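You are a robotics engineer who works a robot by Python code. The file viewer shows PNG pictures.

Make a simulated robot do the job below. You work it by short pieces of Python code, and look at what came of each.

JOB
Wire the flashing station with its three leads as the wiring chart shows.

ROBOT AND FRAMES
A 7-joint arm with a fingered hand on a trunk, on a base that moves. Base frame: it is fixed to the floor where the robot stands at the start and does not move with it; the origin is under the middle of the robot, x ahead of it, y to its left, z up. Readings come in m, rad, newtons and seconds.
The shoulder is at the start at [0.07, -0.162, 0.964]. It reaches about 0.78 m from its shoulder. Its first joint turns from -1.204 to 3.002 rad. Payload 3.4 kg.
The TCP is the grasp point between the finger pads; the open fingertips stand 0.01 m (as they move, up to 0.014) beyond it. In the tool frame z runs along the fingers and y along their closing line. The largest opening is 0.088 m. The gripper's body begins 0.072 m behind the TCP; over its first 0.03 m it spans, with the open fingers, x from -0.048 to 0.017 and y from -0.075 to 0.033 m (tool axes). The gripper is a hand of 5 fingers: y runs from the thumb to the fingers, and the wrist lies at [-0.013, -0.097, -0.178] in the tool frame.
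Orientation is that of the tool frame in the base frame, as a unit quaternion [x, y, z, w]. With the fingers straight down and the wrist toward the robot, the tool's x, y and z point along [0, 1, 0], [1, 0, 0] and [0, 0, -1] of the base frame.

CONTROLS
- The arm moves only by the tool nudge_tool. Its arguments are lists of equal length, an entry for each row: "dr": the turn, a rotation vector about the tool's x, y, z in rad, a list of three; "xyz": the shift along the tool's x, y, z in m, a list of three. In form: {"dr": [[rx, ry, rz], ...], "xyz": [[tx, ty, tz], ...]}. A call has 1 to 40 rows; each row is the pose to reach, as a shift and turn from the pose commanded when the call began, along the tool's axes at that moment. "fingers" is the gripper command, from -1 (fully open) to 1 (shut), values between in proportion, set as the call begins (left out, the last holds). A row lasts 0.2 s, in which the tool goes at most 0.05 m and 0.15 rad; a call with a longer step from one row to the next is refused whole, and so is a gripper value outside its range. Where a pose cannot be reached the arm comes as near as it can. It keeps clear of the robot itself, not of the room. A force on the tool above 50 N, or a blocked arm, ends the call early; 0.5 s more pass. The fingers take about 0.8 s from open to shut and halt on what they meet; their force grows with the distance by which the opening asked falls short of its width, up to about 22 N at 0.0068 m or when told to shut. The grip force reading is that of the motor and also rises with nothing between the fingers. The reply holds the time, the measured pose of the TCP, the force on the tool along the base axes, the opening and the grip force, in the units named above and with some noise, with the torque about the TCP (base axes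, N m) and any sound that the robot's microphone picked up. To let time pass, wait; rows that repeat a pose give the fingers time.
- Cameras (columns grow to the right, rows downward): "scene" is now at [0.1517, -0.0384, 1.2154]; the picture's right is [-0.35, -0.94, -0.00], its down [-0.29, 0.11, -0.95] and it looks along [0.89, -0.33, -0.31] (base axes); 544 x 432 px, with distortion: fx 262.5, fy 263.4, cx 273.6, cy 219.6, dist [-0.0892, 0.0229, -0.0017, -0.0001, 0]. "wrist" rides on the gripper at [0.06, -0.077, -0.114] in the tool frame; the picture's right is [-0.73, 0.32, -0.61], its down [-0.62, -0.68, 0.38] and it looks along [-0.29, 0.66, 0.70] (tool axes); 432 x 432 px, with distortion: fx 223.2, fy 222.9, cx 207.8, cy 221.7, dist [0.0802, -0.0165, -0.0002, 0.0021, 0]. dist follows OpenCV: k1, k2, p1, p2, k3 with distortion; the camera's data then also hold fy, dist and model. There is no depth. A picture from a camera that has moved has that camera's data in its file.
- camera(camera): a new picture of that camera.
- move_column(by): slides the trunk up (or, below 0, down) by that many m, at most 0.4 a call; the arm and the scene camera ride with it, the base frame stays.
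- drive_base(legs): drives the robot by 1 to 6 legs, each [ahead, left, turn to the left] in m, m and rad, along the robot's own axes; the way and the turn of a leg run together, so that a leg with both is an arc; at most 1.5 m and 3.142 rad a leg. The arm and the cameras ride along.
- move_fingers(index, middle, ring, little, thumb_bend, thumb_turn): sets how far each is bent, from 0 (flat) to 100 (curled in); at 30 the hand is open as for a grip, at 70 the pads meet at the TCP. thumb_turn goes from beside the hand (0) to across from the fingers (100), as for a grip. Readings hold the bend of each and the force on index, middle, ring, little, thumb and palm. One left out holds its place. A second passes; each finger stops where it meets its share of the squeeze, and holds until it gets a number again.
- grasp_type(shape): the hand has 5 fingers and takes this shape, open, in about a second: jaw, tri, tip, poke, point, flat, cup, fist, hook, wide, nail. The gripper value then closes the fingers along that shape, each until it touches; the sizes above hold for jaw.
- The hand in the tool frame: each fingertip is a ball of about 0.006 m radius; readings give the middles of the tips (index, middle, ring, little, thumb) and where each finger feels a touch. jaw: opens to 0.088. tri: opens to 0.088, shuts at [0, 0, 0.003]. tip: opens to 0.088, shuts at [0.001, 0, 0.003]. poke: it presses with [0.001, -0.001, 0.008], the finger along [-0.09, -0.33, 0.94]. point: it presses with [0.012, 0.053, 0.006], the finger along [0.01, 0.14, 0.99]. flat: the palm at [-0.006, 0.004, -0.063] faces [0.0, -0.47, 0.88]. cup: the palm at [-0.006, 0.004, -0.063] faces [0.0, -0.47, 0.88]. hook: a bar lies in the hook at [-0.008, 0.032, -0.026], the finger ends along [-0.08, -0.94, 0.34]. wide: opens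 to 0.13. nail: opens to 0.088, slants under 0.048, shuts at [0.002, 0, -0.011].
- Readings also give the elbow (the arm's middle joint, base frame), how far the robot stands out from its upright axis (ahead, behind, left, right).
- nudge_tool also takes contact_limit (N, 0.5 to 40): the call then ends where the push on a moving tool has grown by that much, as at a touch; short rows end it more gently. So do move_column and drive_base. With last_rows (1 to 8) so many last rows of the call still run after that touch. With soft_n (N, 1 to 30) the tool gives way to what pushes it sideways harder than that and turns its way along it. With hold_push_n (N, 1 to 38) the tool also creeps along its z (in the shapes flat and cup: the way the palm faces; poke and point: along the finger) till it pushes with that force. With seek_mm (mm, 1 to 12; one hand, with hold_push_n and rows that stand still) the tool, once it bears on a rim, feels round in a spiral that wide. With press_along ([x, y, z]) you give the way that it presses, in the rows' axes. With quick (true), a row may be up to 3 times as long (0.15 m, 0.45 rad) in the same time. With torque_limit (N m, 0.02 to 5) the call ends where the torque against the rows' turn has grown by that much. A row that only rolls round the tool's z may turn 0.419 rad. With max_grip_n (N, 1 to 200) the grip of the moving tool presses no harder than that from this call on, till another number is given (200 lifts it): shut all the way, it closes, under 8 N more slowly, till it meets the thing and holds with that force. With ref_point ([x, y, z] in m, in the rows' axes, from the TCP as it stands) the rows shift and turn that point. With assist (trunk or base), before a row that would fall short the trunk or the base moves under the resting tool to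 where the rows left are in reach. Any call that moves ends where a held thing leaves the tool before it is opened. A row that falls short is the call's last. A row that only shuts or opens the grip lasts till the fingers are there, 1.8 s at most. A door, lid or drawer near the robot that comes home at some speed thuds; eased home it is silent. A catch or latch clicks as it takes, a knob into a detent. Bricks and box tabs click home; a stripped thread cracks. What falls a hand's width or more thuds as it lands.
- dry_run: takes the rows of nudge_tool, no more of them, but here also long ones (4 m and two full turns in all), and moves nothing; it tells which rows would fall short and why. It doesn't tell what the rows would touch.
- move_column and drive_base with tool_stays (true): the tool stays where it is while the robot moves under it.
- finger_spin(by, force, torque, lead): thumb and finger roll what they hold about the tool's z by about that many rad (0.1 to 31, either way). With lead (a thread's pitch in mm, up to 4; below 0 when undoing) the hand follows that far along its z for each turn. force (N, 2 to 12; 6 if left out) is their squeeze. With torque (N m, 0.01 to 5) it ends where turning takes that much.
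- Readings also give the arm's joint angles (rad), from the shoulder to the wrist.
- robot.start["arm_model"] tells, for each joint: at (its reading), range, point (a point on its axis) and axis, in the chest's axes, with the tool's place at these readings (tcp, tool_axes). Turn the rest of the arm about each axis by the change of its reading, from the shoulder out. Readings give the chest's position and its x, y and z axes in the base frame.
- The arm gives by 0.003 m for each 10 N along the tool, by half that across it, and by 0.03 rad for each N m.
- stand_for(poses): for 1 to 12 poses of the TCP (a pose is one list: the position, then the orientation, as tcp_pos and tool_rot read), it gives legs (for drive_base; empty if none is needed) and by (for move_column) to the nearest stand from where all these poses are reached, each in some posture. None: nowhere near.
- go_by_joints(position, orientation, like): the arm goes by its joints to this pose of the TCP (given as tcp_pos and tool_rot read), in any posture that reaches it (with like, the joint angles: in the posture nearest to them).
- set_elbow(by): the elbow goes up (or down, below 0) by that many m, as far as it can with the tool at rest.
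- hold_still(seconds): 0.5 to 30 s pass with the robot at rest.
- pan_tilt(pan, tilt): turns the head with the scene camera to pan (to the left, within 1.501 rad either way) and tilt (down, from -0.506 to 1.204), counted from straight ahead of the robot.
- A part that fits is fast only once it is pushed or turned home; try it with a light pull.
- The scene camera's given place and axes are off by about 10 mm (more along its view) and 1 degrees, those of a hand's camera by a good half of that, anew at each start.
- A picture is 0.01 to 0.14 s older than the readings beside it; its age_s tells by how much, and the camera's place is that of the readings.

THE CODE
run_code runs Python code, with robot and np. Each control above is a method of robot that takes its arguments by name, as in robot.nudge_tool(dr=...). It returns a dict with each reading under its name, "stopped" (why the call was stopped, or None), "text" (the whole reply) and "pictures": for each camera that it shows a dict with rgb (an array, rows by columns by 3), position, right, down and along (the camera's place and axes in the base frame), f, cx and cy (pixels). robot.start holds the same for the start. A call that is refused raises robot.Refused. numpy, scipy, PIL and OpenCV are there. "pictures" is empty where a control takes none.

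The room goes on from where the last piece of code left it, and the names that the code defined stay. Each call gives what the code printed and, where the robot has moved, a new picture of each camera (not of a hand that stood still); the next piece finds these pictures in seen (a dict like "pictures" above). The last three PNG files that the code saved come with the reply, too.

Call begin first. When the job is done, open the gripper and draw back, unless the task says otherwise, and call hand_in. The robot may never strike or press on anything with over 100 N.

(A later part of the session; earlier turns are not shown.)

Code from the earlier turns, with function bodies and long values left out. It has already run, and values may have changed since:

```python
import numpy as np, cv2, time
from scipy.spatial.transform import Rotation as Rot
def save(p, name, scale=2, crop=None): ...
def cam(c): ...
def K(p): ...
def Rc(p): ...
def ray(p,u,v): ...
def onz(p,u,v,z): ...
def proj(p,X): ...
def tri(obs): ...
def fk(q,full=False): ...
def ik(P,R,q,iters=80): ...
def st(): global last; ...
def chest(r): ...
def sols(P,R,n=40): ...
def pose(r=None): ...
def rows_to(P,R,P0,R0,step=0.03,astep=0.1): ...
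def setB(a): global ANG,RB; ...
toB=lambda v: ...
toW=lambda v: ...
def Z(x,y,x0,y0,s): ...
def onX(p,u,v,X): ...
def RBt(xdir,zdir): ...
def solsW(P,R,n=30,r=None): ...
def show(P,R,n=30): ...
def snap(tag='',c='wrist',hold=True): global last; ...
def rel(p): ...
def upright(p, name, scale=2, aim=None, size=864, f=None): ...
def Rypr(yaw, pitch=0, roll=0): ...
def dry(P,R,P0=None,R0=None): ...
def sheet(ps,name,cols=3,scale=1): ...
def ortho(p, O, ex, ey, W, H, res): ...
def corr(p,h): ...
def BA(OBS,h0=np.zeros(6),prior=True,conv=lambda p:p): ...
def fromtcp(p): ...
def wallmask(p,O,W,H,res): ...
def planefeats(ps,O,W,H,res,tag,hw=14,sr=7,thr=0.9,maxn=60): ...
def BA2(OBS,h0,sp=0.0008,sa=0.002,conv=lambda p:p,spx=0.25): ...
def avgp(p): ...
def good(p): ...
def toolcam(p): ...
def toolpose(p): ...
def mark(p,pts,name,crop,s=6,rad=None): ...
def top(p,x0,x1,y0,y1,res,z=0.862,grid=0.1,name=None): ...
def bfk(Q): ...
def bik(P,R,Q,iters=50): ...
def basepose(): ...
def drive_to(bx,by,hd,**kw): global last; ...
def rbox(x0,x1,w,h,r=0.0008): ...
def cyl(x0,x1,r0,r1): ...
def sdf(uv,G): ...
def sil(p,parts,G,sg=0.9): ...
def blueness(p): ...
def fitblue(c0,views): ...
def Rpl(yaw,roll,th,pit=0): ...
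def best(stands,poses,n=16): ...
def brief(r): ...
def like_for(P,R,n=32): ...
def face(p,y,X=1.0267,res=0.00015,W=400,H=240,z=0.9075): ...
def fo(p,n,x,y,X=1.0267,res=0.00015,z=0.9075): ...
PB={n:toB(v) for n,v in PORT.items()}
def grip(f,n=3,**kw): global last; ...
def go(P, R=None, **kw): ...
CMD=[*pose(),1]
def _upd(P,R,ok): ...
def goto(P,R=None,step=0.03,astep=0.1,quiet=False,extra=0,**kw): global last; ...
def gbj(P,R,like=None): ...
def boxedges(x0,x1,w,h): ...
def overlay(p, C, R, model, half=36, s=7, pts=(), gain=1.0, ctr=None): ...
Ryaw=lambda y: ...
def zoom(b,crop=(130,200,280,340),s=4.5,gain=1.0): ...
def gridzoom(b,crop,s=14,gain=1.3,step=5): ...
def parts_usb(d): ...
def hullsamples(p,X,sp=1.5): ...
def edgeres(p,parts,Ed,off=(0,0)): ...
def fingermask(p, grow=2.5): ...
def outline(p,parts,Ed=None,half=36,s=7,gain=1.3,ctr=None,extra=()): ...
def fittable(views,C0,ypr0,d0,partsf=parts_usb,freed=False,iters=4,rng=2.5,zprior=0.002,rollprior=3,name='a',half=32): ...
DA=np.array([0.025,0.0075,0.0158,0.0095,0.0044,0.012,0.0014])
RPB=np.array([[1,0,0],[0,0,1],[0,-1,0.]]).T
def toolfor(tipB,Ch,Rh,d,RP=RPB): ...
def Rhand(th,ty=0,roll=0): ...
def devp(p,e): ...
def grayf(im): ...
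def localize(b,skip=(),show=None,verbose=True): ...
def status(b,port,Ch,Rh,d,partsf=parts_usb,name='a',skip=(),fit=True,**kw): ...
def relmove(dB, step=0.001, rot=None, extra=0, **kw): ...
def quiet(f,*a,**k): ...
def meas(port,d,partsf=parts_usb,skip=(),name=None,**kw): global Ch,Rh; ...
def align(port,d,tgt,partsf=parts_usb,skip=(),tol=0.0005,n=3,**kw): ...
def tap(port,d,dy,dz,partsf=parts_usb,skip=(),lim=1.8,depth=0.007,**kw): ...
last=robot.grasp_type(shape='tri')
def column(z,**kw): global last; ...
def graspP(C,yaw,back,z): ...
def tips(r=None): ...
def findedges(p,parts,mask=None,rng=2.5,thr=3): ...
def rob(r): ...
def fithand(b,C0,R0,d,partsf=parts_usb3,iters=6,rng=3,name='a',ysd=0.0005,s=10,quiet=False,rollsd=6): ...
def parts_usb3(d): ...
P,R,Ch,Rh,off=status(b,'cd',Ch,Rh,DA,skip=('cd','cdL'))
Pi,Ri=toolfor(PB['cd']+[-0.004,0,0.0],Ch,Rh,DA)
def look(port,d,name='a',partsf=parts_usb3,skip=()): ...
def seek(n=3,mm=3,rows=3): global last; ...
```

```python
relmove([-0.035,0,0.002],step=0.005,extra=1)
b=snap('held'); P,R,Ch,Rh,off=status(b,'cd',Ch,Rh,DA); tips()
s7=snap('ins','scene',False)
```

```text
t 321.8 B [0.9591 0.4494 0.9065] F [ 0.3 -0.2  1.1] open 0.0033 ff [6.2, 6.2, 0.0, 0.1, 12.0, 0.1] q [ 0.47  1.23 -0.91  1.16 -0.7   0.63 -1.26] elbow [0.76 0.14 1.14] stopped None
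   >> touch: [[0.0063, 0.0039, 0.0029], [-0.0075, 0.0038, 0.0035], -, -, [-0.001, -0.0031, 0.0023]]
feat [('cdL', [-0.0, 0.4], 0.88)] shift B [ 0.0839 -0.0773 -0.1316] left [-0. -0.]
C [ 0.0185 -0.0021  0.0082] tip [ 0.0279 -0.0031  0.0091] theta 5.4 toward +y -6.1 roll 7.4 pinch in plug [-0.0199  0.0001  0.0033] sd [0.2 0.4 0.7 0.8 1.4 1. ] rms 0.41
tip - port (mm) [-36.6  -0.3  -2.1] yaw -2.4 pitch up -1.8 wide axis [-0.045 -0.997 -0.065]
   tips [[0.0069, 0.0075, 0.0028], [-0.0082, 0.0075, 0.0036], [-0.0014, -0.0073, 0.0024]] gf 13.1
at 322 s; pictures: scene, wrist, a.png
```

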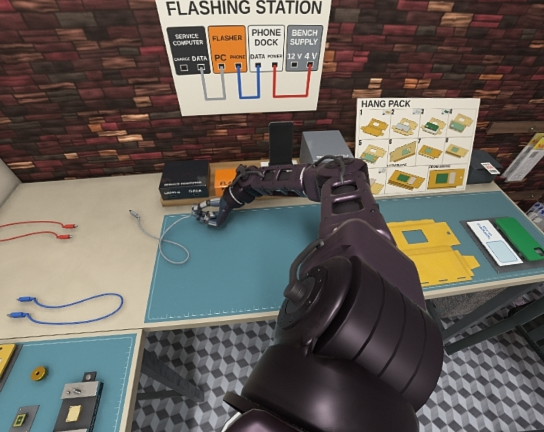

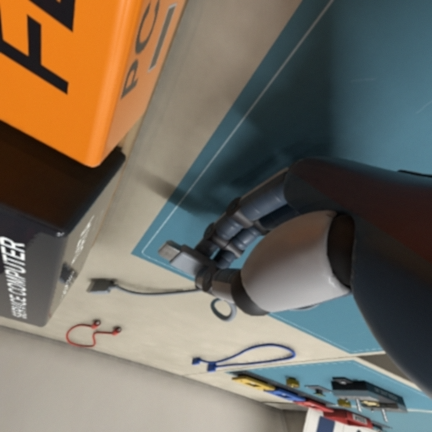

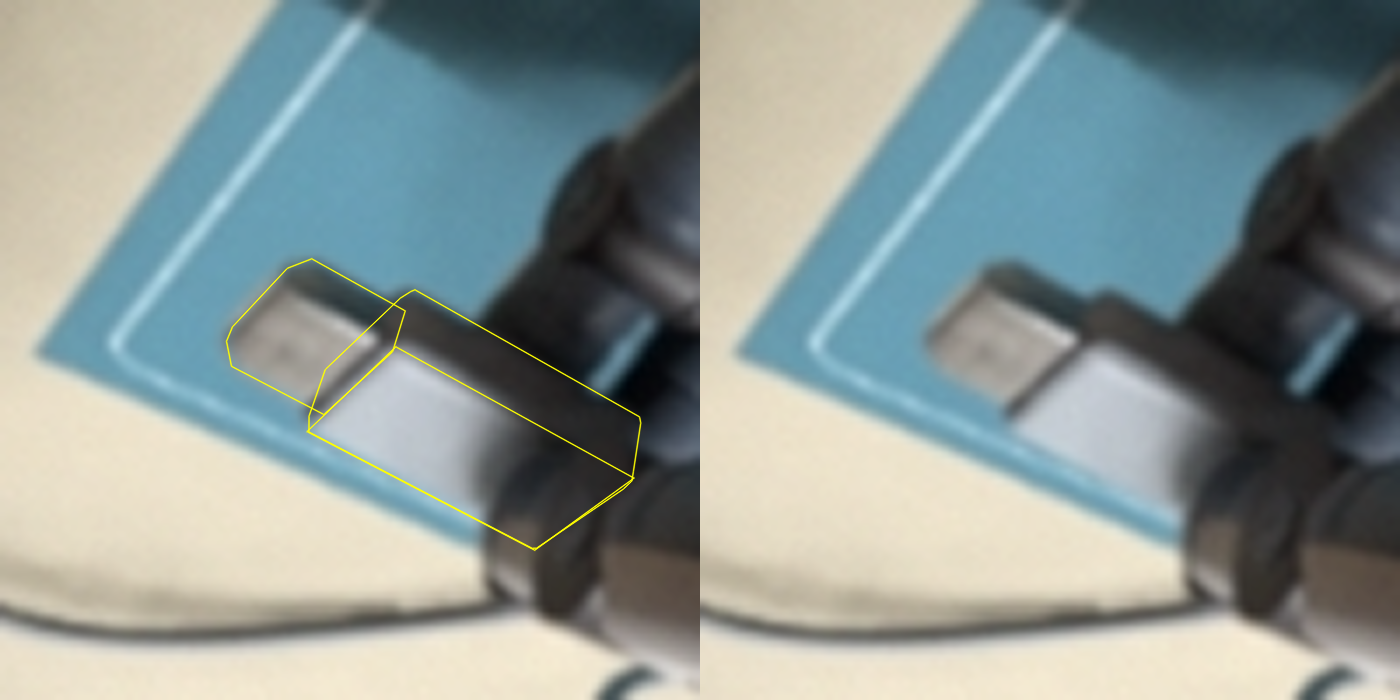

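```python
CMD[:]=[P,R,4]
Pi,Ri=toolfor(PB['cd']+[-0.015,0,0.0],Ch,Rh,DA)
go(Pi,Ri,step=0.004,astep=0.02,extra=1)
off,b=meas('cd',DA,skip=('cd','cdL'),name='b'); print(toB(CMD[0])-Pi)
Pi,Ri=toolfor(PB['cd']+[-0.003,0,0.0],Ch,Rh,DA)
go(Pi,Ri,step=0.002,extra=1); print(toB(CMD[0])-Pi)
relmove([0.007,0,0],step=0.001,contact_limit=3)
b=look('cd',DA,skip=('cd','cdL'))
for i in range(3):
    relmove([0.0015,0,0],step=0.0005,extra=2)
    b=look('cd',DA,skip=('cd','cdL'))
```

```text
t 323.8 B [0.9812 0.4497 0.9082] F [-0.1 -0.1  0.6] open 0.0033 ff [6.2, 6.1, 0.0, 0.1, 12.0, 0.1] q [ 0.6   1.18 -0.96  1.01 -0.82  0.76 -1.25] elbow [0.76 0.16 1.14] stopped None
   >> touch: [[0.0076, 0.0044, 0.0029], [-0.0068, 0.0038, 0.0038], -, -, [-0.0008, -0.0031, 0.0028]]
  off [-14.6   0.9   0.9] yaw -1.5 pitch 0.8 Ch [18.9 -2.5  7.5] tcp [-43.8  -4.4   1.1] F [0.1 0.1 0.3] ff 6.2,12.0
[-0.0003  0.0007  0.0001]
t 326.0 B [0.9948 0.4493 0.9073] F [ 0.   0.  -0.3] open 0.0033 ff [6.1, 6.1, 0.0, 0.1, 11.9, 0.1] q [ 0.66  1.12 -0.95  0.86 -0.84  0.87 -1.3 ] elbow [0.77 0.17 1.14] stopped None
   >> touch: [[0.0052, 0.0033, 0.003], [-0.0071, 0.0042, 0.004], -, -, [-0.0011, -0.0028, 0.0032]]
[ 0.      0.0006 -0.    ]
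t 328.0 B [0.9984 0.4482 0.9078] F [-0.4 -0.1  0.8] open 0.0033 ff [5.8, 7.0, 0.0, 0.0, 12.0, 0.0] q [ 0.68  1.11 -0.95  0.82 -0.84  0.89 -1.31] elbow [0.77 0.18 1.14] stopped stopped in row 7: the force on the tool changed by as much as was asked; the commanded pose now lies on the row's line, as far along as the tool got
   >> touch: [[0.0054, 0.0044, 0.0033], [-0.0075, 0.0038, 0.0045], -, -, [-0.0015, -0.0039, 0.0034]]
   >> stopped in row 7: the force on the tool changed by as much as was asked; the commanded pose now lies on the row's line, as far along as the tool got
  unfitted off [2.1 0.8 0. ] tcp [-26.9  -5.1   0.7] F [-1.4 -0.2  0.1] [6.0, 6.8, 0.1, 0.1, 12.0, 0.0]
t 329.8 B [0.9984 0.4493 0.9077] F [-3.8 -0.8  0. ] open 0.0033 ff [5.9, 7.4, 0.0, 0.0, 12.1, 0.1] q [ 0.68  1.1  -0.95  0.81 -0.84  0.9  -1.32] elbow [0.77 0.18 1.14] stopped None
   >> touch: [[0.0057, 0.0045, 0.0031], [-0.0071, 0.0047, 0.0036], -, -, [-0.0021, -0.0035, 0.0034]]
  unfitted off [1.8 1.7 0.2] tcp [-27.3  -4.2   0.8] F [-3.9 -0.7  0.1] [5.9, 7.4, 0.1, 0.0, 12.1, 0.0]
t 331.6 B [1.     0.4486 0.9073] F [-4.2 -0.9  0. ] open 0.0033 ff [5.5, 8.1, 0.0, 0.1, 12.3, 0.1] q [ 0.69  1.09 -0.95  0.79 -0.84  0.91 -1.32] elbow [0.77 0.18 1.13] stopped None
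   >> touch: [[0.0065, 0.0041, 0.0027], [-0.0068, 0.0048, 0.0038], -, -, [-0.0018, -0.0026, 0.0028]]
  unfitted off [ 3.8  0.2 -0.1] tcp [-25.2  -5.7   0.5] F [-4.6 -1.  -0.3] [5.6, 8.2, 0.0, 0.0, 12.3, 0.1]
t 333.4 B [0.9998 0.4488 0.9074] F [-7.3 -1.5 -0. ] open 0.0031 ff [6.0, 8.8, 0.0, 0.0, 12.3, 0.0] q [ 0.7   1.08 -0.95  0.77 -0.85  0.92 -1.33] elbow [0.77 0.18 1.13] stopped None
   >> touch: [[0.0059, 0.0043, 0.0026], [-0.0069, 0.0045, 0.0031], -, -, [-0.002, -0.0028, 0.0018]]
  unfitted off [3.4 1.3 0.1] tcp [-25.6  -4.8   0.8] F [-7.  -1.4 -0. ] [6.0, 8.8, 0.0, 0.1, 12.2, 0.0]
at 334 s; pictures: scene, wrist, b.png, a.png
```

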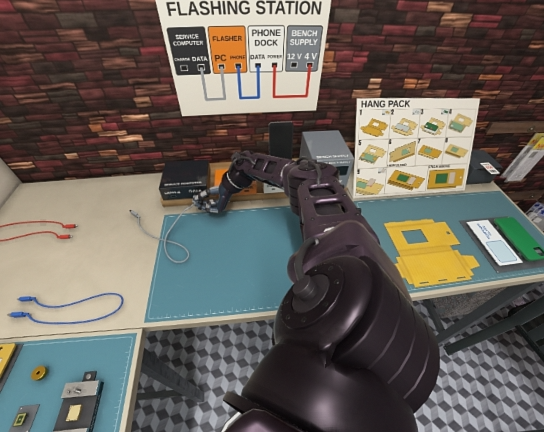

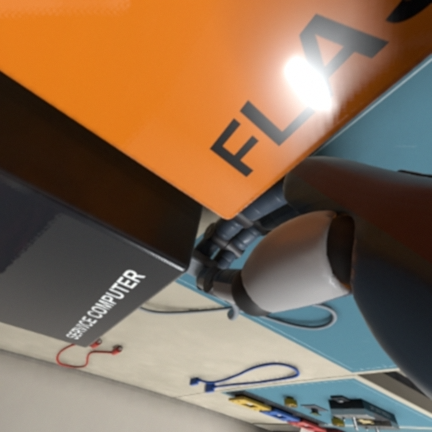

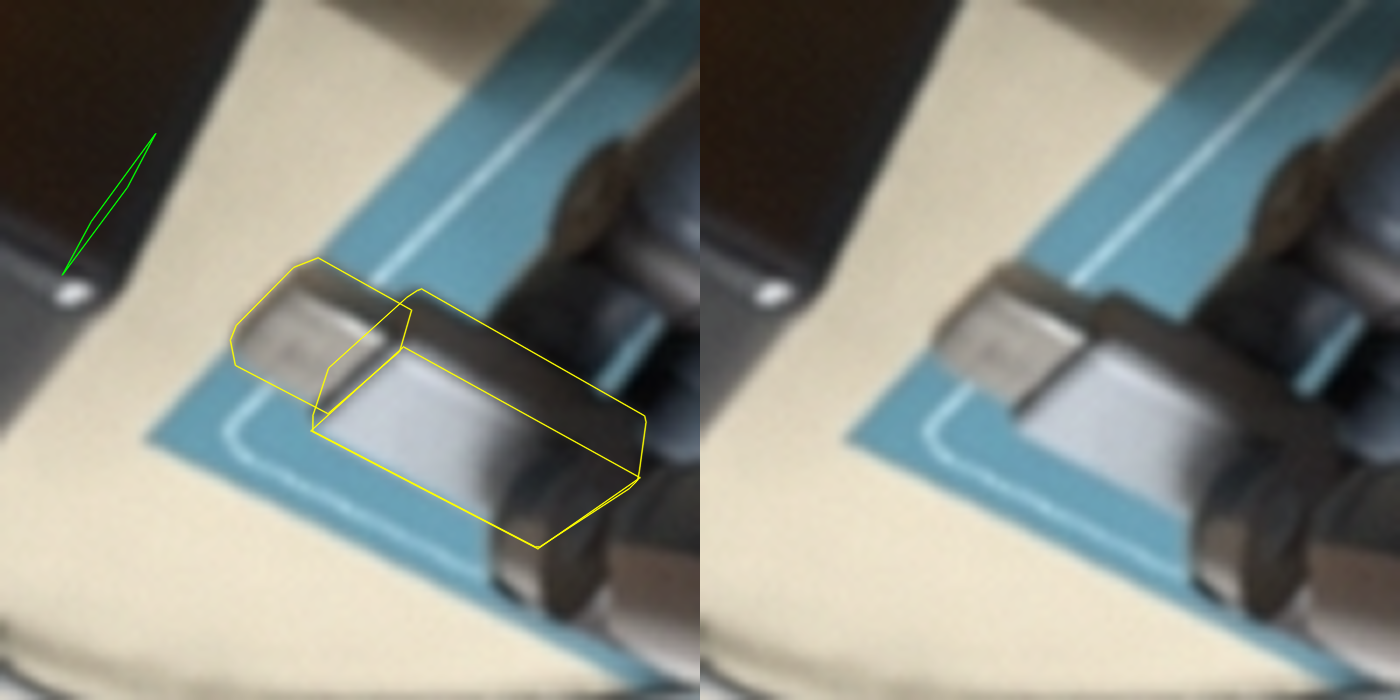

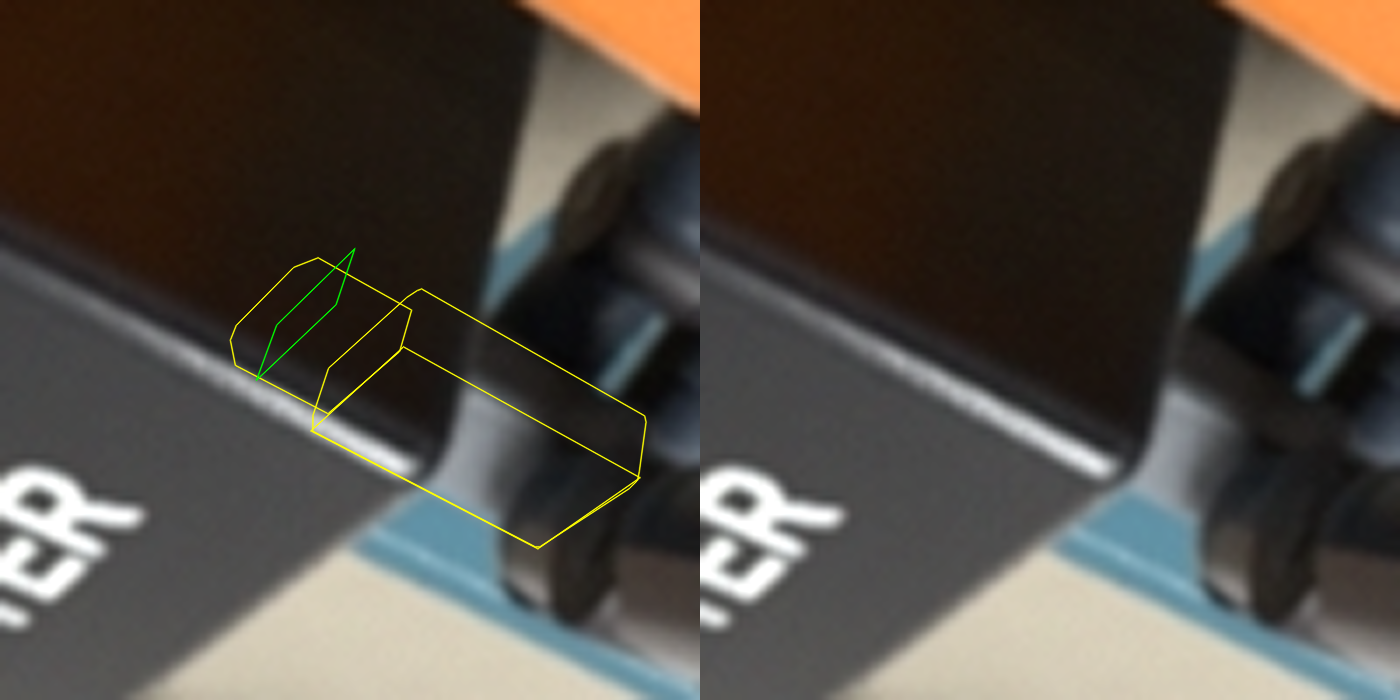

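```python
def wrench(n=4):
    F=[];T=[]
    for i in range(n):
        st(); F.append(toB(last['mean force'])); T.append(toB(last['ft_torque']))
    F=np.mean(F,0);T=np.mean(T,0); print('F',np.round(F,1),'T',np.round(T,3),'line of action (Y,Z mm at TCP X)',np.round(np.array([-T[2],T[1]])/F[0]*1000,1) if abs(F[0])>1 else None)
    return F,T
wrench()
s7=snap('ins','scene',False); save(s7,'a',10,(165,155,255,235))
```

```text
F [-7.4 -1.4  0. ] T [-0.017  0.032 -0.005] line of action (Y,Z mm at TCP X) [-0.7 -4.4]
at 336 s; pictures: scene, wrist, a.png
```

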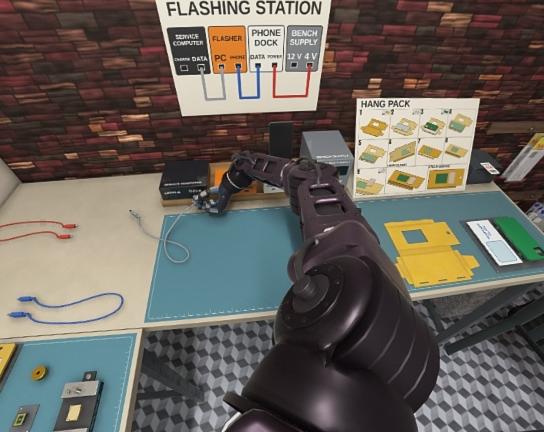

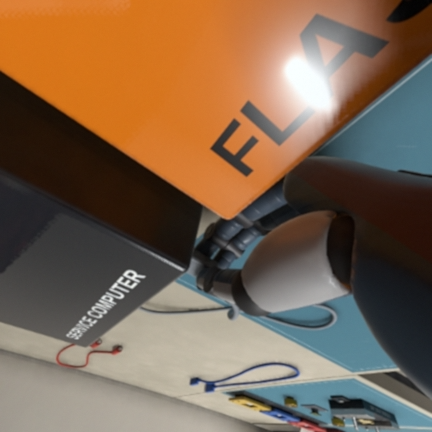

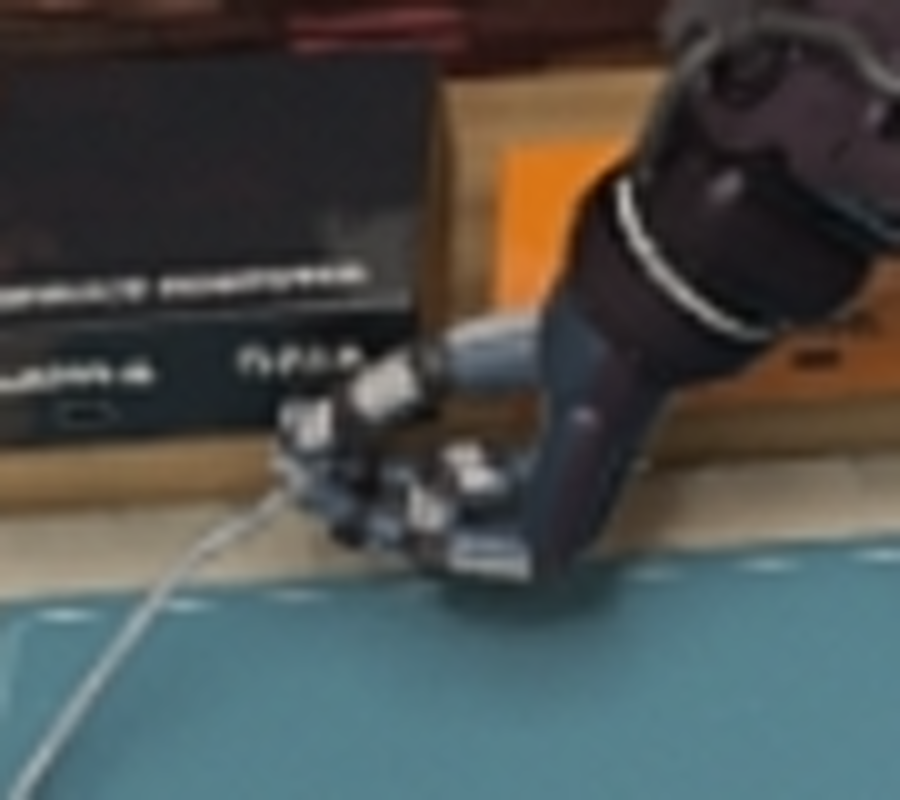

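```python
grip(1.0,3,max_grip_n=18)
for i in range(4):
    relmove([0.0015,0,0],step=0.0005,extra=2)
    b=look('cd',DA,skip=('cd','cdL'))
    if abs(toB(last['mean force'])[0])>13: break
wrench()
```

```text
t 337.0 B [0.9987 0.4496 0.9073] F [-6.1 -0.9 -0.1] open 0.0013 ff [8.7, 18.7, 0.0, 0.1, 15.1, 0.1] q [ 0.7   1.08 -0.95  0.77 -0.85  0.92 -1.33] elbow [0.77 0.18 1.13] stopped None
   >> touch: [[0.0069, 0.0045, 0.0032], [-0.0036, 0.0037, 0.0072], -, -, [-0.0005, -0.0033, 0.0029]]
t 338.3 B [1.0002 0.45   0.9065] F [-11.1   1.4   0.1] open 0.0008 ff [8.3, 21.7, 0.0, 0.0, 14.8, 0.0] q [ 0.71  1.07 -0.95  0.75 -0.85  0.94 -1.34] elbow [0.77 0.19 1.13] stopped None
   >> touch: [[0.0072, 0.0032, 0.0028], [-0.005, 0.0047, 0.0072], -, -, [0.0004, -0.0029, 0.0023]]
  unfitted off [ 3.4  2.2 -1.1] tcp [-25.6  -3.9  -0.3] F [-11.3   1.6   0.4] [8.3, 21.7, 0.1, 0.0, 14.8, 0.1]
t 340.1 B [1.0007 0.45   0.9068] F [-12.8   2.5  -0.4] open 0.0008 ff [8.5, 22.9, 0.0, 0.0, 14.6, 0.0] q [ 0.71  1.07 -0.95  0.74 -0.85  0.95 -1.34] elbow [0.77 0.19 1.13] stopped None
   >> touch: [[0.0075, 0.004, 0.0028], [-0.0046, 0.0045, 0.0075], -, -, [0.0002, -0.003, 0.0029]]
  unfitted off [ 4.   2.6 -0.9] tcp [-25.   -3.5  -0.1] F [-13.1   2.1  -0.1] [8.5, 23.0, 0.0, 0.0, 14.8, 0.1]
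F [-12.8   1.9   0.1] T [-0.048  0.093  0.12 ] line of action (Y,Z mm at TCP X) [ 9.4 -7.3]
at 343 s; pictures: scene, wrist, a.png
```

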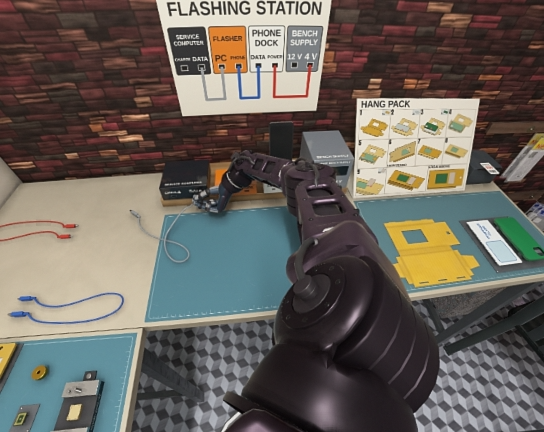

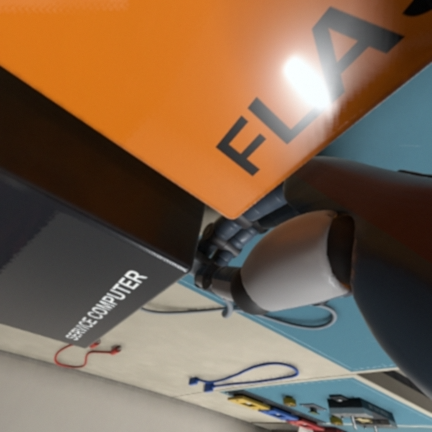

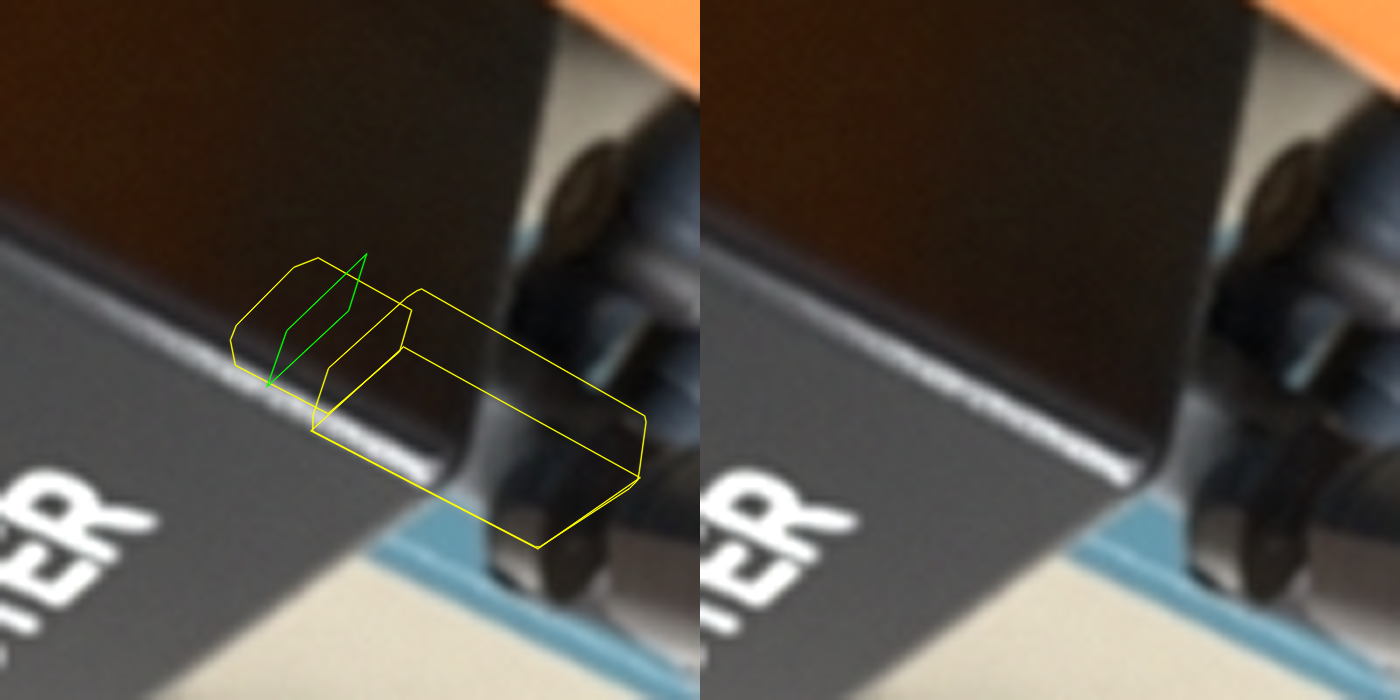

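```python
def ease(target=3.0,n=8):
    for i in range(n):
        st(); f=-toB(last['mean force'])[0]
        if abs(f-target)<0.8: break
        relmove([np.clip((target-f)*0.0004,-0.002,0.001),0,0],step=0.001,extra=1,quiet=True)
    brief(last)
relmove([-0.002,0,0],step=0.001); grip(1.0,3,max_grip_n=13); ease(3)
dA=look('cd',DA,skip=('cd','cdL'),name=None)
relmove([-0.006,0,0],step=0.002); dA2=look('cd',DA,skip=('cd','cdL'),name=None)
relmove([0,0,0.006],step=0.003)
relmove([0.008,0,0],step=0.0008,contact_limit=3); ease(3)
dB=look('cd',DA,skip=('cd','cdL'),name=None)
relmove([-0.02,0,0],step=0.004)
b=snap('held'); P,R,Ch,Rh,off=status(b,'cd',Ch,Rh,DA,name='b'); tips()
sheet([zoom(x,(120,170,280,330),4) for x in (dA,dB)],'a',2)
```

```text
t 343.2 B [1.     0.4517 0.9075] F [-11.1   1.4   0.2] open 0.0008 ff [8.9, 20.8, 0.0, 0.0, 14.7, 0.1] q [ 0.71  1.07 -0.95  0.75 -0.85  0.94 -1.34] elbow [0.77 0.19 1.13] stopped None
   >> touch: [[0.0067, 0.0042, 0.0023], [-0.0041, 0.0054, 0.0068], -, -, [0.0004, -0.0023, 0.003]]
t 344.2 B [1.0002 0.4491 0.9078] F [-8.   1.3 -0.2] open 0.0004 ff [7.0, 15.7, 0.0, 0.0, 12.9, 0.0] q [ 0.7   1.08 -0.95  0.76 -0.85  0.93 -1.34] elbow [0.77 0.19 1.13] stopped None
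   >> touch: [[0.0064, 0.0038, 0.0025], [-0.0043, 0.0041, 0.0069], -, -, [-0.0017, -0.0027, 0.0035]]
t 345.9 B [0.9999 0.4488 0.9078] F [-3.6  0.5 -0. ] open 0.0 ff [7.0, 13.1, 0.0, 0.0, 12.5, 0.0] q [ 0.7   1.09 -0.95  0.78 -0.85  0.92 -1.33] elbow [0.77 0.19 1.13] stopped None
   >> touch: [[0.0059, 0.004, 0.003], [-0.0041, 0.004, 0.0062], -, -, [-0.0004, -0.003, 0.0034]]
  unfitted off [ 4.2  1.2 -0. ] tcp [-24.8  -5.    0.6] F [-3.6  0.3 -0.1] [7.0, 13.0, 0.0, 0.1, 12.6, 0.0]
t 347.5 B [1.0005 0.4482 0.9077] F [4.5 1.  0.5] open 0.0 ff [6.6, 6.4, 0.1, 0.0, 12.1, 0.0] q [ 0.68  1.11 -0.95  0.83 -0.85  0.89 -1.31] elbow [0.77 0.18 1.14] stopped None
   >> touch: [[0.0085, 0.0038, 0.0025], [-0.0055, 0.0031, 0.0071], -, -, [-0.0007, -0.0032, 0.0034]]
  unfitted off [2.2 1.5 0.3] tcp [-26.9  -4.5   0.8] F [3.1 0.5 0. ] [6.8, 10.3, 0.0, 0.0, 13.6, 0.1]
t 349.1 B [0.9978 0.45   0.9125] F [ 1.8  0.5 -0.3] open 0.0 ff [8.4, 10.7, 0.0, 0.0, 12.4, 0.0] q [ 0.68  1.12 -0.95  0.86 -0.85  0.89 -1.29] elbow [0.77 0.18 1.14] stopped None
   >> touch: [[0.007, 0.0054, 0.0043], [-0.0034, 0.0028, 0.0072], -, -, [0.0012, -0.0031, 0.0028]]
t 350.9 B [0.9977 0.4506 0.9125] F [-1.3  0.9 -0.3] open 0.0 ff [7.9, 13.3, 0.1, 0.0, 12.8, 0.0] q [ 0.68  1.12 -0.95  0.84 -0.85  0.89 -1.3 ] elbow [0.77 0.18 1.14] stopped stopped in row 6: the force on the tool changed by as much as was asked; the commanded pose now lies on the row's line, as far along as the tool got
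   >> touch: [[0.0068, 0.0048, 0.0042], [-0.0032, 0.0042, 0.0067], -, -, [0.0011, -0.0039, 0.0027]]
   >> stopped in row 6: the force on the tool changed by as much as was asked; the commanded pose now lies on the row's line, as far along as the tool got
t 352.4 B [0.9975 0.45   0.9128] F [-2.6  0.  -0. ] open 0.0 ff [8.2, 13.2, 0.0, 0.1, 12.9, 0.1] q [ 0.68  1.12 -0.95  0.85 -0.85  0.89 -1.3 ] elbow [0.76 0.18 1.14] stopped None
   >> touch: [[0.0067, 0.0054, 0.0041], [-0.0022, 0.0047, 0.0068], -, -, [0.0007, -0.0024, 0.0033]]
  unfitted off [1.  1.6 5.2] tcp [-28.   -4.5   5.7] F [-1.9  0.3 -0. ] [8.2, 13.2, 0.0, 0.0, 13.1, 0.1]
t 354.4 B [0.979  0.4484 0.9129] F [-0.3 -0.1  0.5] open 0.0 ff [6.9, 11.3, 0.0, 0.0, 13.7, 0.1] q [ 0.61  1.19 -0.95  1.02 -0.83  0.79 -1.24] elbow [0.76 0.15 1.15] stopped None
   >> touch: [[0.0071, 0.0044, 0.0022], [-0.0029, 0.0044, 0.0061], -, -, [0.001, -0.0026, 0.0029]]
feat [] shift B [0. 0. 0.] left []
C [ 0.0223 -0.0015  0.0063] tip [ 0.0318 -0.0021  0.0059] theta -2.1 toward +y -3.3 roll 10.0 pinch in plug [-0.0208  0.      0.0034] sd [0.2 0.4 0.6 0.8 1.3 1.1] rms 0.31
tip - port (mm) [-13.9  -2.3   3.2] yaw -6.7 pitch up -2.2 wide axis [-0.117 -0.993 -0.022]
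   tips [[0.0065, 0.0078, 0.0045], [-0.0046, 0.0058, 0.0036], [0.0011, -0.007, 0.0031]] gf 13.2
at 355 s; pictures: scene, wrist, b.png, a.png
```

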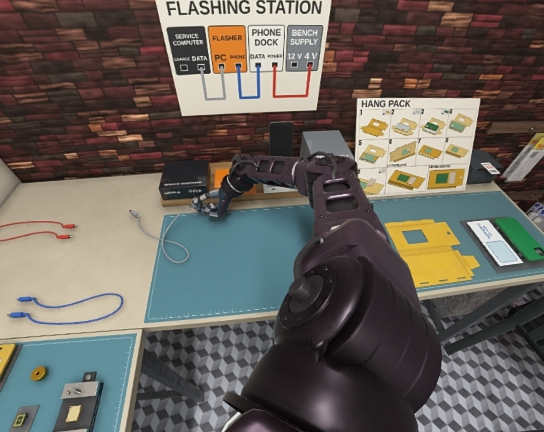

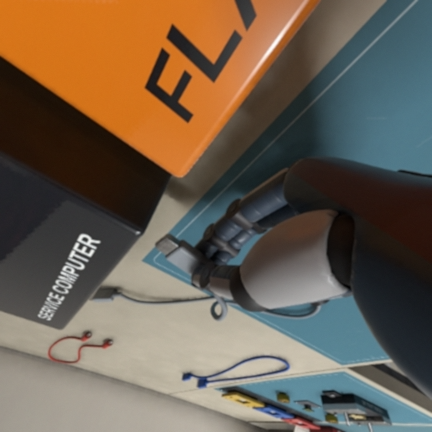

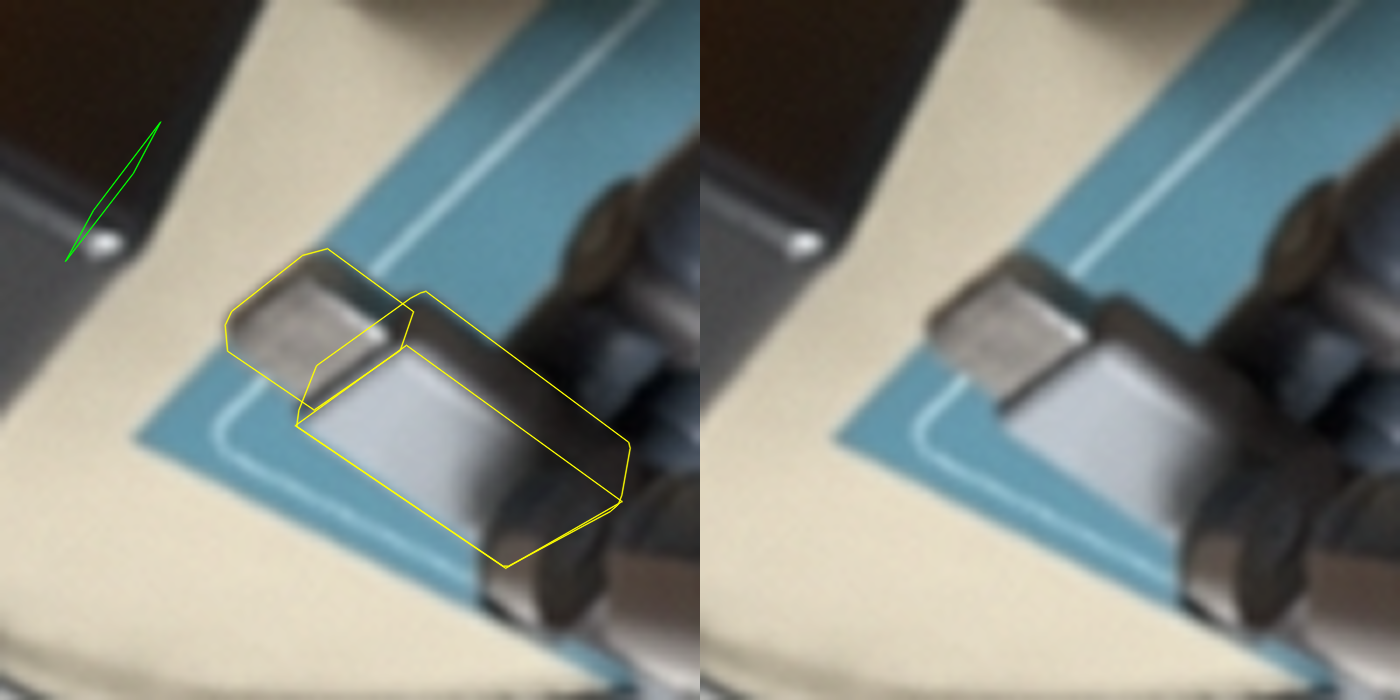

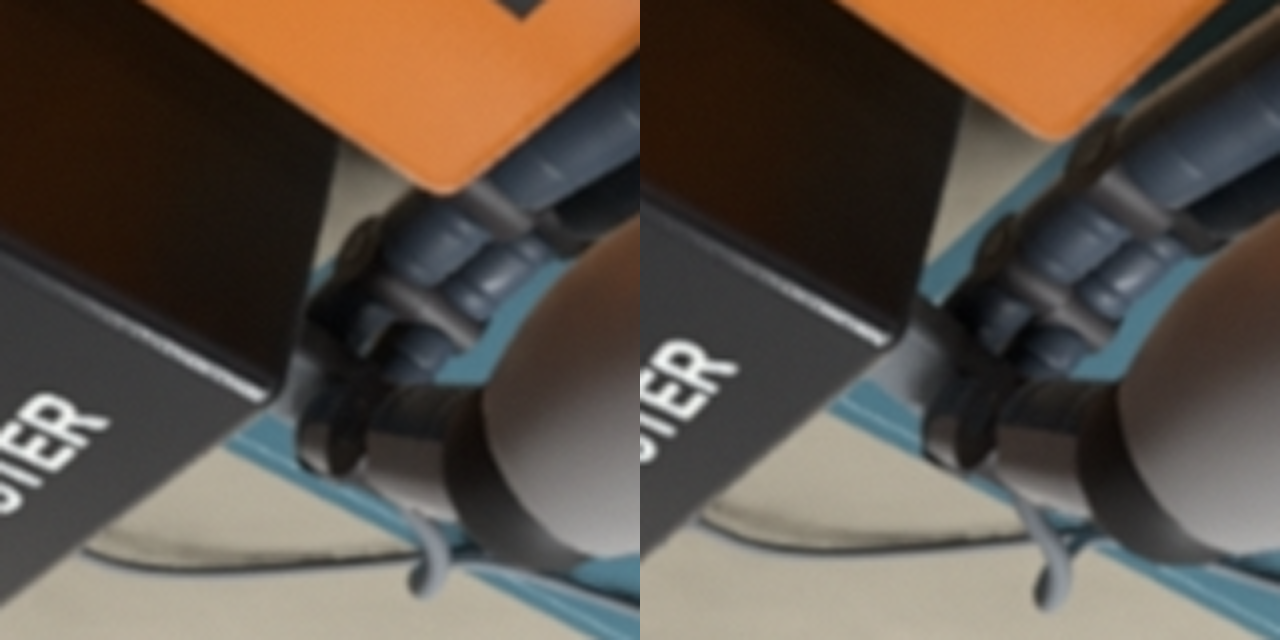

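```python
Rh_=Rh.copy()
Rm=RB@Rot.from_euler('z',-3,degrees=True).as_matrix()@RB.T
Pi,Ri=toolfor(PB['cd']+[-0.014,0.0005,0.0],Ch,Rh,DA,RP=Rot.from_euler('z',-3,degrees=True).as_matrix()@RPB)
go(Pi,Ri,step=0.003,astep=0.02,extra=1)
off,b=meas('cd',DA,skip=('cd','cdL'),name='b'); print(toB(CMD[0])-Pi); tips()
relmove([0.0,0.0005-off[1],-off[2]],step=0.002,extra=1)
off,b=meas('cd',DA,skip=('cd','cdL'),name='b')
relmove([-0.003-off[0],(0.0005-off[1])*0.6,-off[2]*0.6],step=0.002,extra=1)
b=look('cd',DA,skip=('cd','cdL'))
relmove([0.008,0,0],step=0.001,contact_limit=3.5)
b=look('cd',DA,skip=('cd','cdL')); wrench()
```

```text
t 356.1 B [0.9812 0.4465 0.9094] F [-0.1 -0.2  0.7] open 0.0 ff [6.8, 11.2, 0.0, 0.0, 13.8, 0.0] q [ 0.64  1.16 -0.95  0.94 -0.86  0.86 -1.32] elbow [0.77 0.16 1.14] stopped None
   >> touch: [[0.0079, 0.005, 0.0028], [-0.0034, 0.0042, 0.0056], -, -, [0.0003, -0.0034, 0.0028]]
  off [-12.4  -2.    1.7] yaw -3.5 pitch 0.7 Ch [22.3 -1.8  6. ] tcp [-44.3  -7.1   2.3] F [ 0.1 -0.1 -0. ] ff 6.8,13.7
[ 0.0001 -0.0003  0.0004]
   tips [[0.0065, 0.0078, 0.0045], [-0.0046, 0.0058, 0.0036], [0.0011, -0.007, 0.0031]] gf 12.7
t 358.1 B [0.9829 0.4481 0.9067] F [ 0.6  0.4 -0.2] open 0.0 ff [6.8, 11.4, 0.1, 0.0, 13.8, 0.1] q [ 0.64  1.15 -0.95  0.93 -0.87  0.86 -1.33] elbow [0.77 0.17 1.14] stopped None
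   >> touch: [[0.0076, 0.0047, 0.0025], [-0.0037, 0.0037, 0.0062], -, -, [0.0016, -0.0028, 0.003]]
  off [-11.3  -0.4  -1.2] yaw -3.5 pitch 0.8 Ch [22.2 -1.6  6.4] tcp [-43.1  -5.8  -0.3] F [ 0.1 -0.4  0.4] ff 6.8,13.6
t 360.0 B [0.9911 0.4481 0.907 ] F [-0.2 -0.5  0.9] open 0.0 ff [6.8, 10.7, 0.1, 0.0, 13.6, 0.0] q [ 0.68  1.12 -0.95  0.85 -0.88  0.91 -1.35] elbow [0.77 0.18 1.14] stopped None
   >> touch: [[0.0065, 0.0039, 0.0031], [-0.0038, 0.0036, 0.0063], -, -, [0.0002, -0.0025, 0.0032]]
  unfitted off [-3.4  0.1 -0.5] tcp [-35.2  -5.4   0.4] F [-0.  -0.2  0.1] [6.7, 9.9, 0.0, 0.0, 13.3, 0.0]
t 362.9 B [0.9944 0.4495 0.9076] F [-2.3  0.3 -0.2] open 0.0 ff [6.7, 10.5, 0.1, 0.0, 12.7, 0.0] q [ 0.7   1.09 -0.95  0.8  -0.88  0.93 -1.37] elbow [0.77 0.18 1.14] stopped stopped in row 9: the force on the tool changed by as much as was asked; the commanded pose now lies on the row's line, as far along as the tool got
   >> touch: [[0.006, 0.004, 0.0035], [-0.0036, 0.0041, 0.006], -, -, [-0.001, -0.0043, 0.0031]]
   >> stopped in row 9: the force on the tool changed by as much as was asked; the commanded pose now lies on the row's line, as far along as the tool got
  unfitted off [ 1.2  0.9 -0. ] tcp [-30.7  -4.5   0.8] F [-2.3 -0.   0.4] [6.7, 10.6, 0.1, 0.0, 12.8, 0.1]
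F [-1.8 -0.1  0. ] T [-0.012 -0.002  0.008] line of action (Y,Z mm at TCP X) [4.1 0.9]
at 365 s; pictures: scene, wrist, b.png, a.png
```

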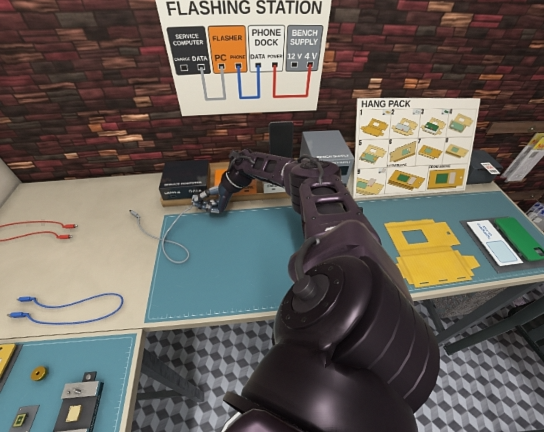

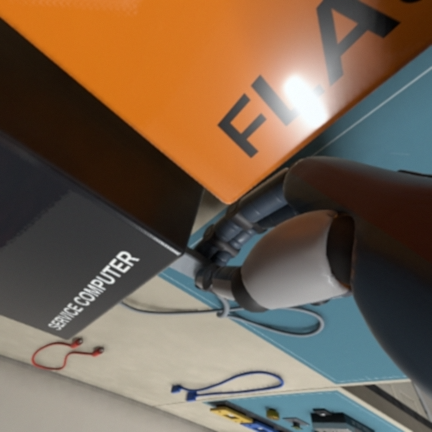

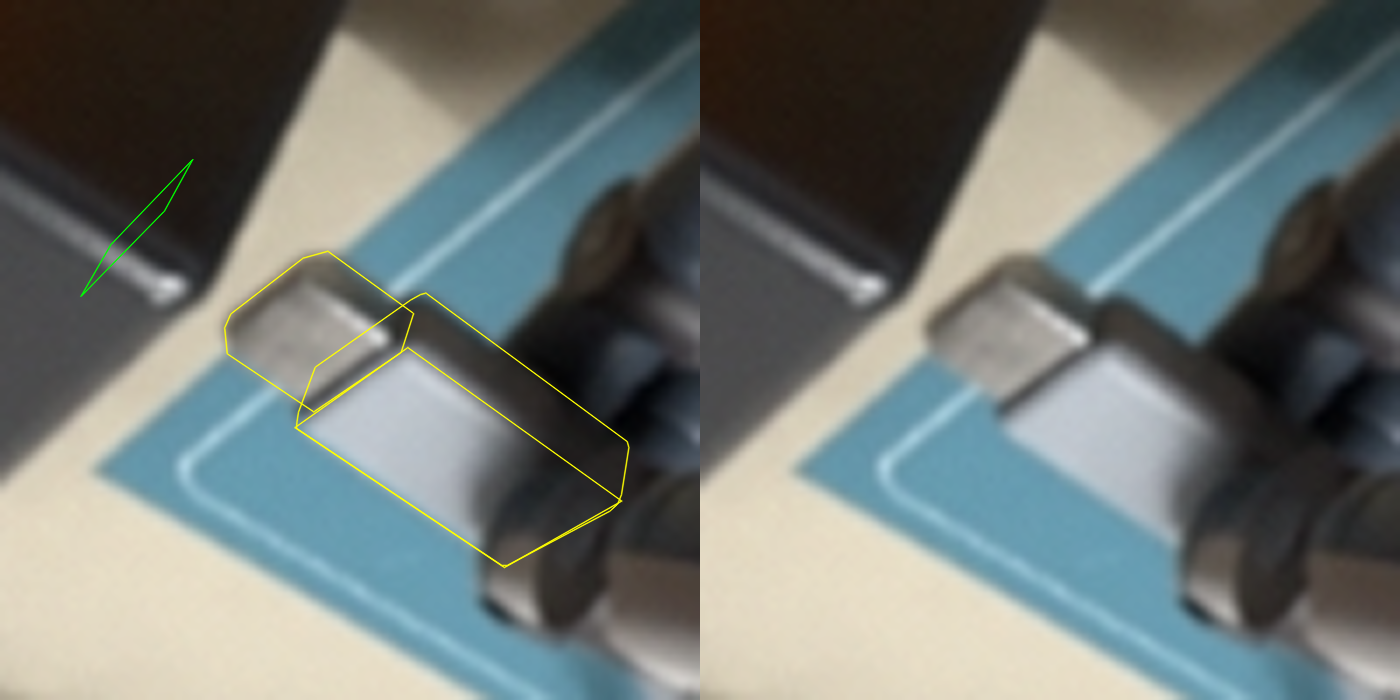

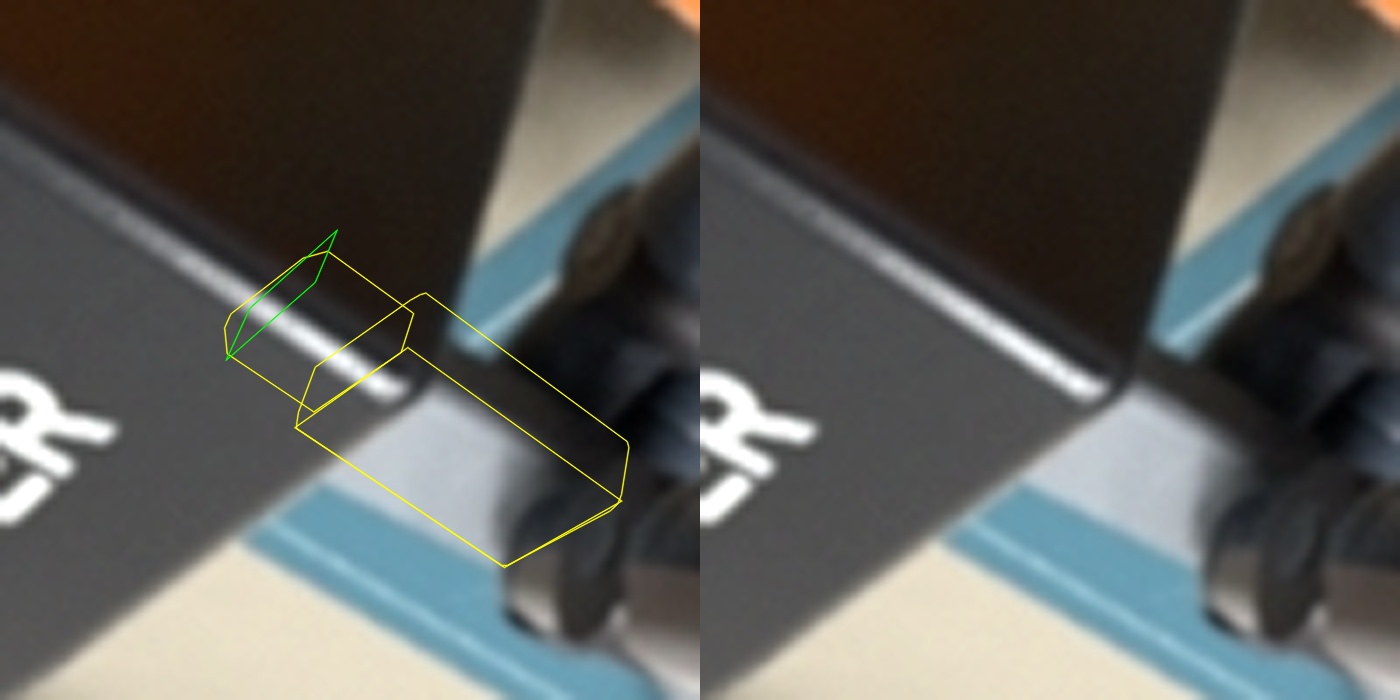

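```python
for i in range(5):
    relmove([0.0015,0,0],step=0.0005,extra=2,quiet=True)
    b=look('cd',DA,skip=('cd','cdL')); print('    ',last['touch'])
    if abs(toB(last['mean force'])[0])>8: break
wrench()
```

```text
unfitted off [ 1.4  1.9 -0.7] tcp [-30.4  -3.6   0.2] F [-3.7 -0.6 -0. ] [6.5, 11.6, 0.0, 0.0, 13.1, 0.0]
     [[0.0053, 0.004, 0.0031], [-0.0054, 0.0056, 0.006], None, None, [-0.0017, -0.0019, 0.0033]]
  unfitted off [ 2.1  0.3 -0.4] tcp [-29.7  -5.2   0.5] F [-4.8 -0.4  0.3] [6.4, 12.9, 0.0, 0.1, 12.8, 0.1]
     [[0.0058, 0.0041, 0.0027], [-0.0048, 0.0043, 0.0075], None, None, [-0.0008, -0.003, 0.0028]]
  unfitted off [ 4.2  1.1 -0. ] tcp [-27.6  -4.4   0.9] F [-4.9 -1.1  0.1] [6.5, 11.0, 0.1, 0.0, 14.1, 0.0]
     [[0.0062, 0.0042, 0.0035], [-0.0107, 0.0054, 0.008], None, None, [-0.0035, -0.0028, 0.0027]]
  unfitted off [ 3.8  0.5 -0.7] tcp [-28.   -5.1   0.1] F [-6.3 -0.7  0. ] [6.5, 10.9, 0.0, 0.1, 13.9, 0.0]
     [[0.0046, 0.0043, 0.0035], [-0.01, 0.0052, 0.0073], None, None, [-0.0027, -0.0036, 0.0029]]
  unfitted off [ 5.7  0.3 -0.7] tcp [-26.2  -5.3   0.3] F [-8.6 -1.5 -0.1] [6.7, 11.9, 0.0, 0.1, 13.0, 0.0]
     [[0.0055, 0.0037, 0.0038], [-0.0091, 0.0053, 0.0067], None, None, [-0.0034, -0.0016, 0.0031]]
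F [-8.4 -1.1 -0.2] T [-0.025  0.004  0.038] line of action (Y,Z mm at TCP X) [ 4.5 -0.5]
at 377 s; pictures: scene, wrist, a.png
```

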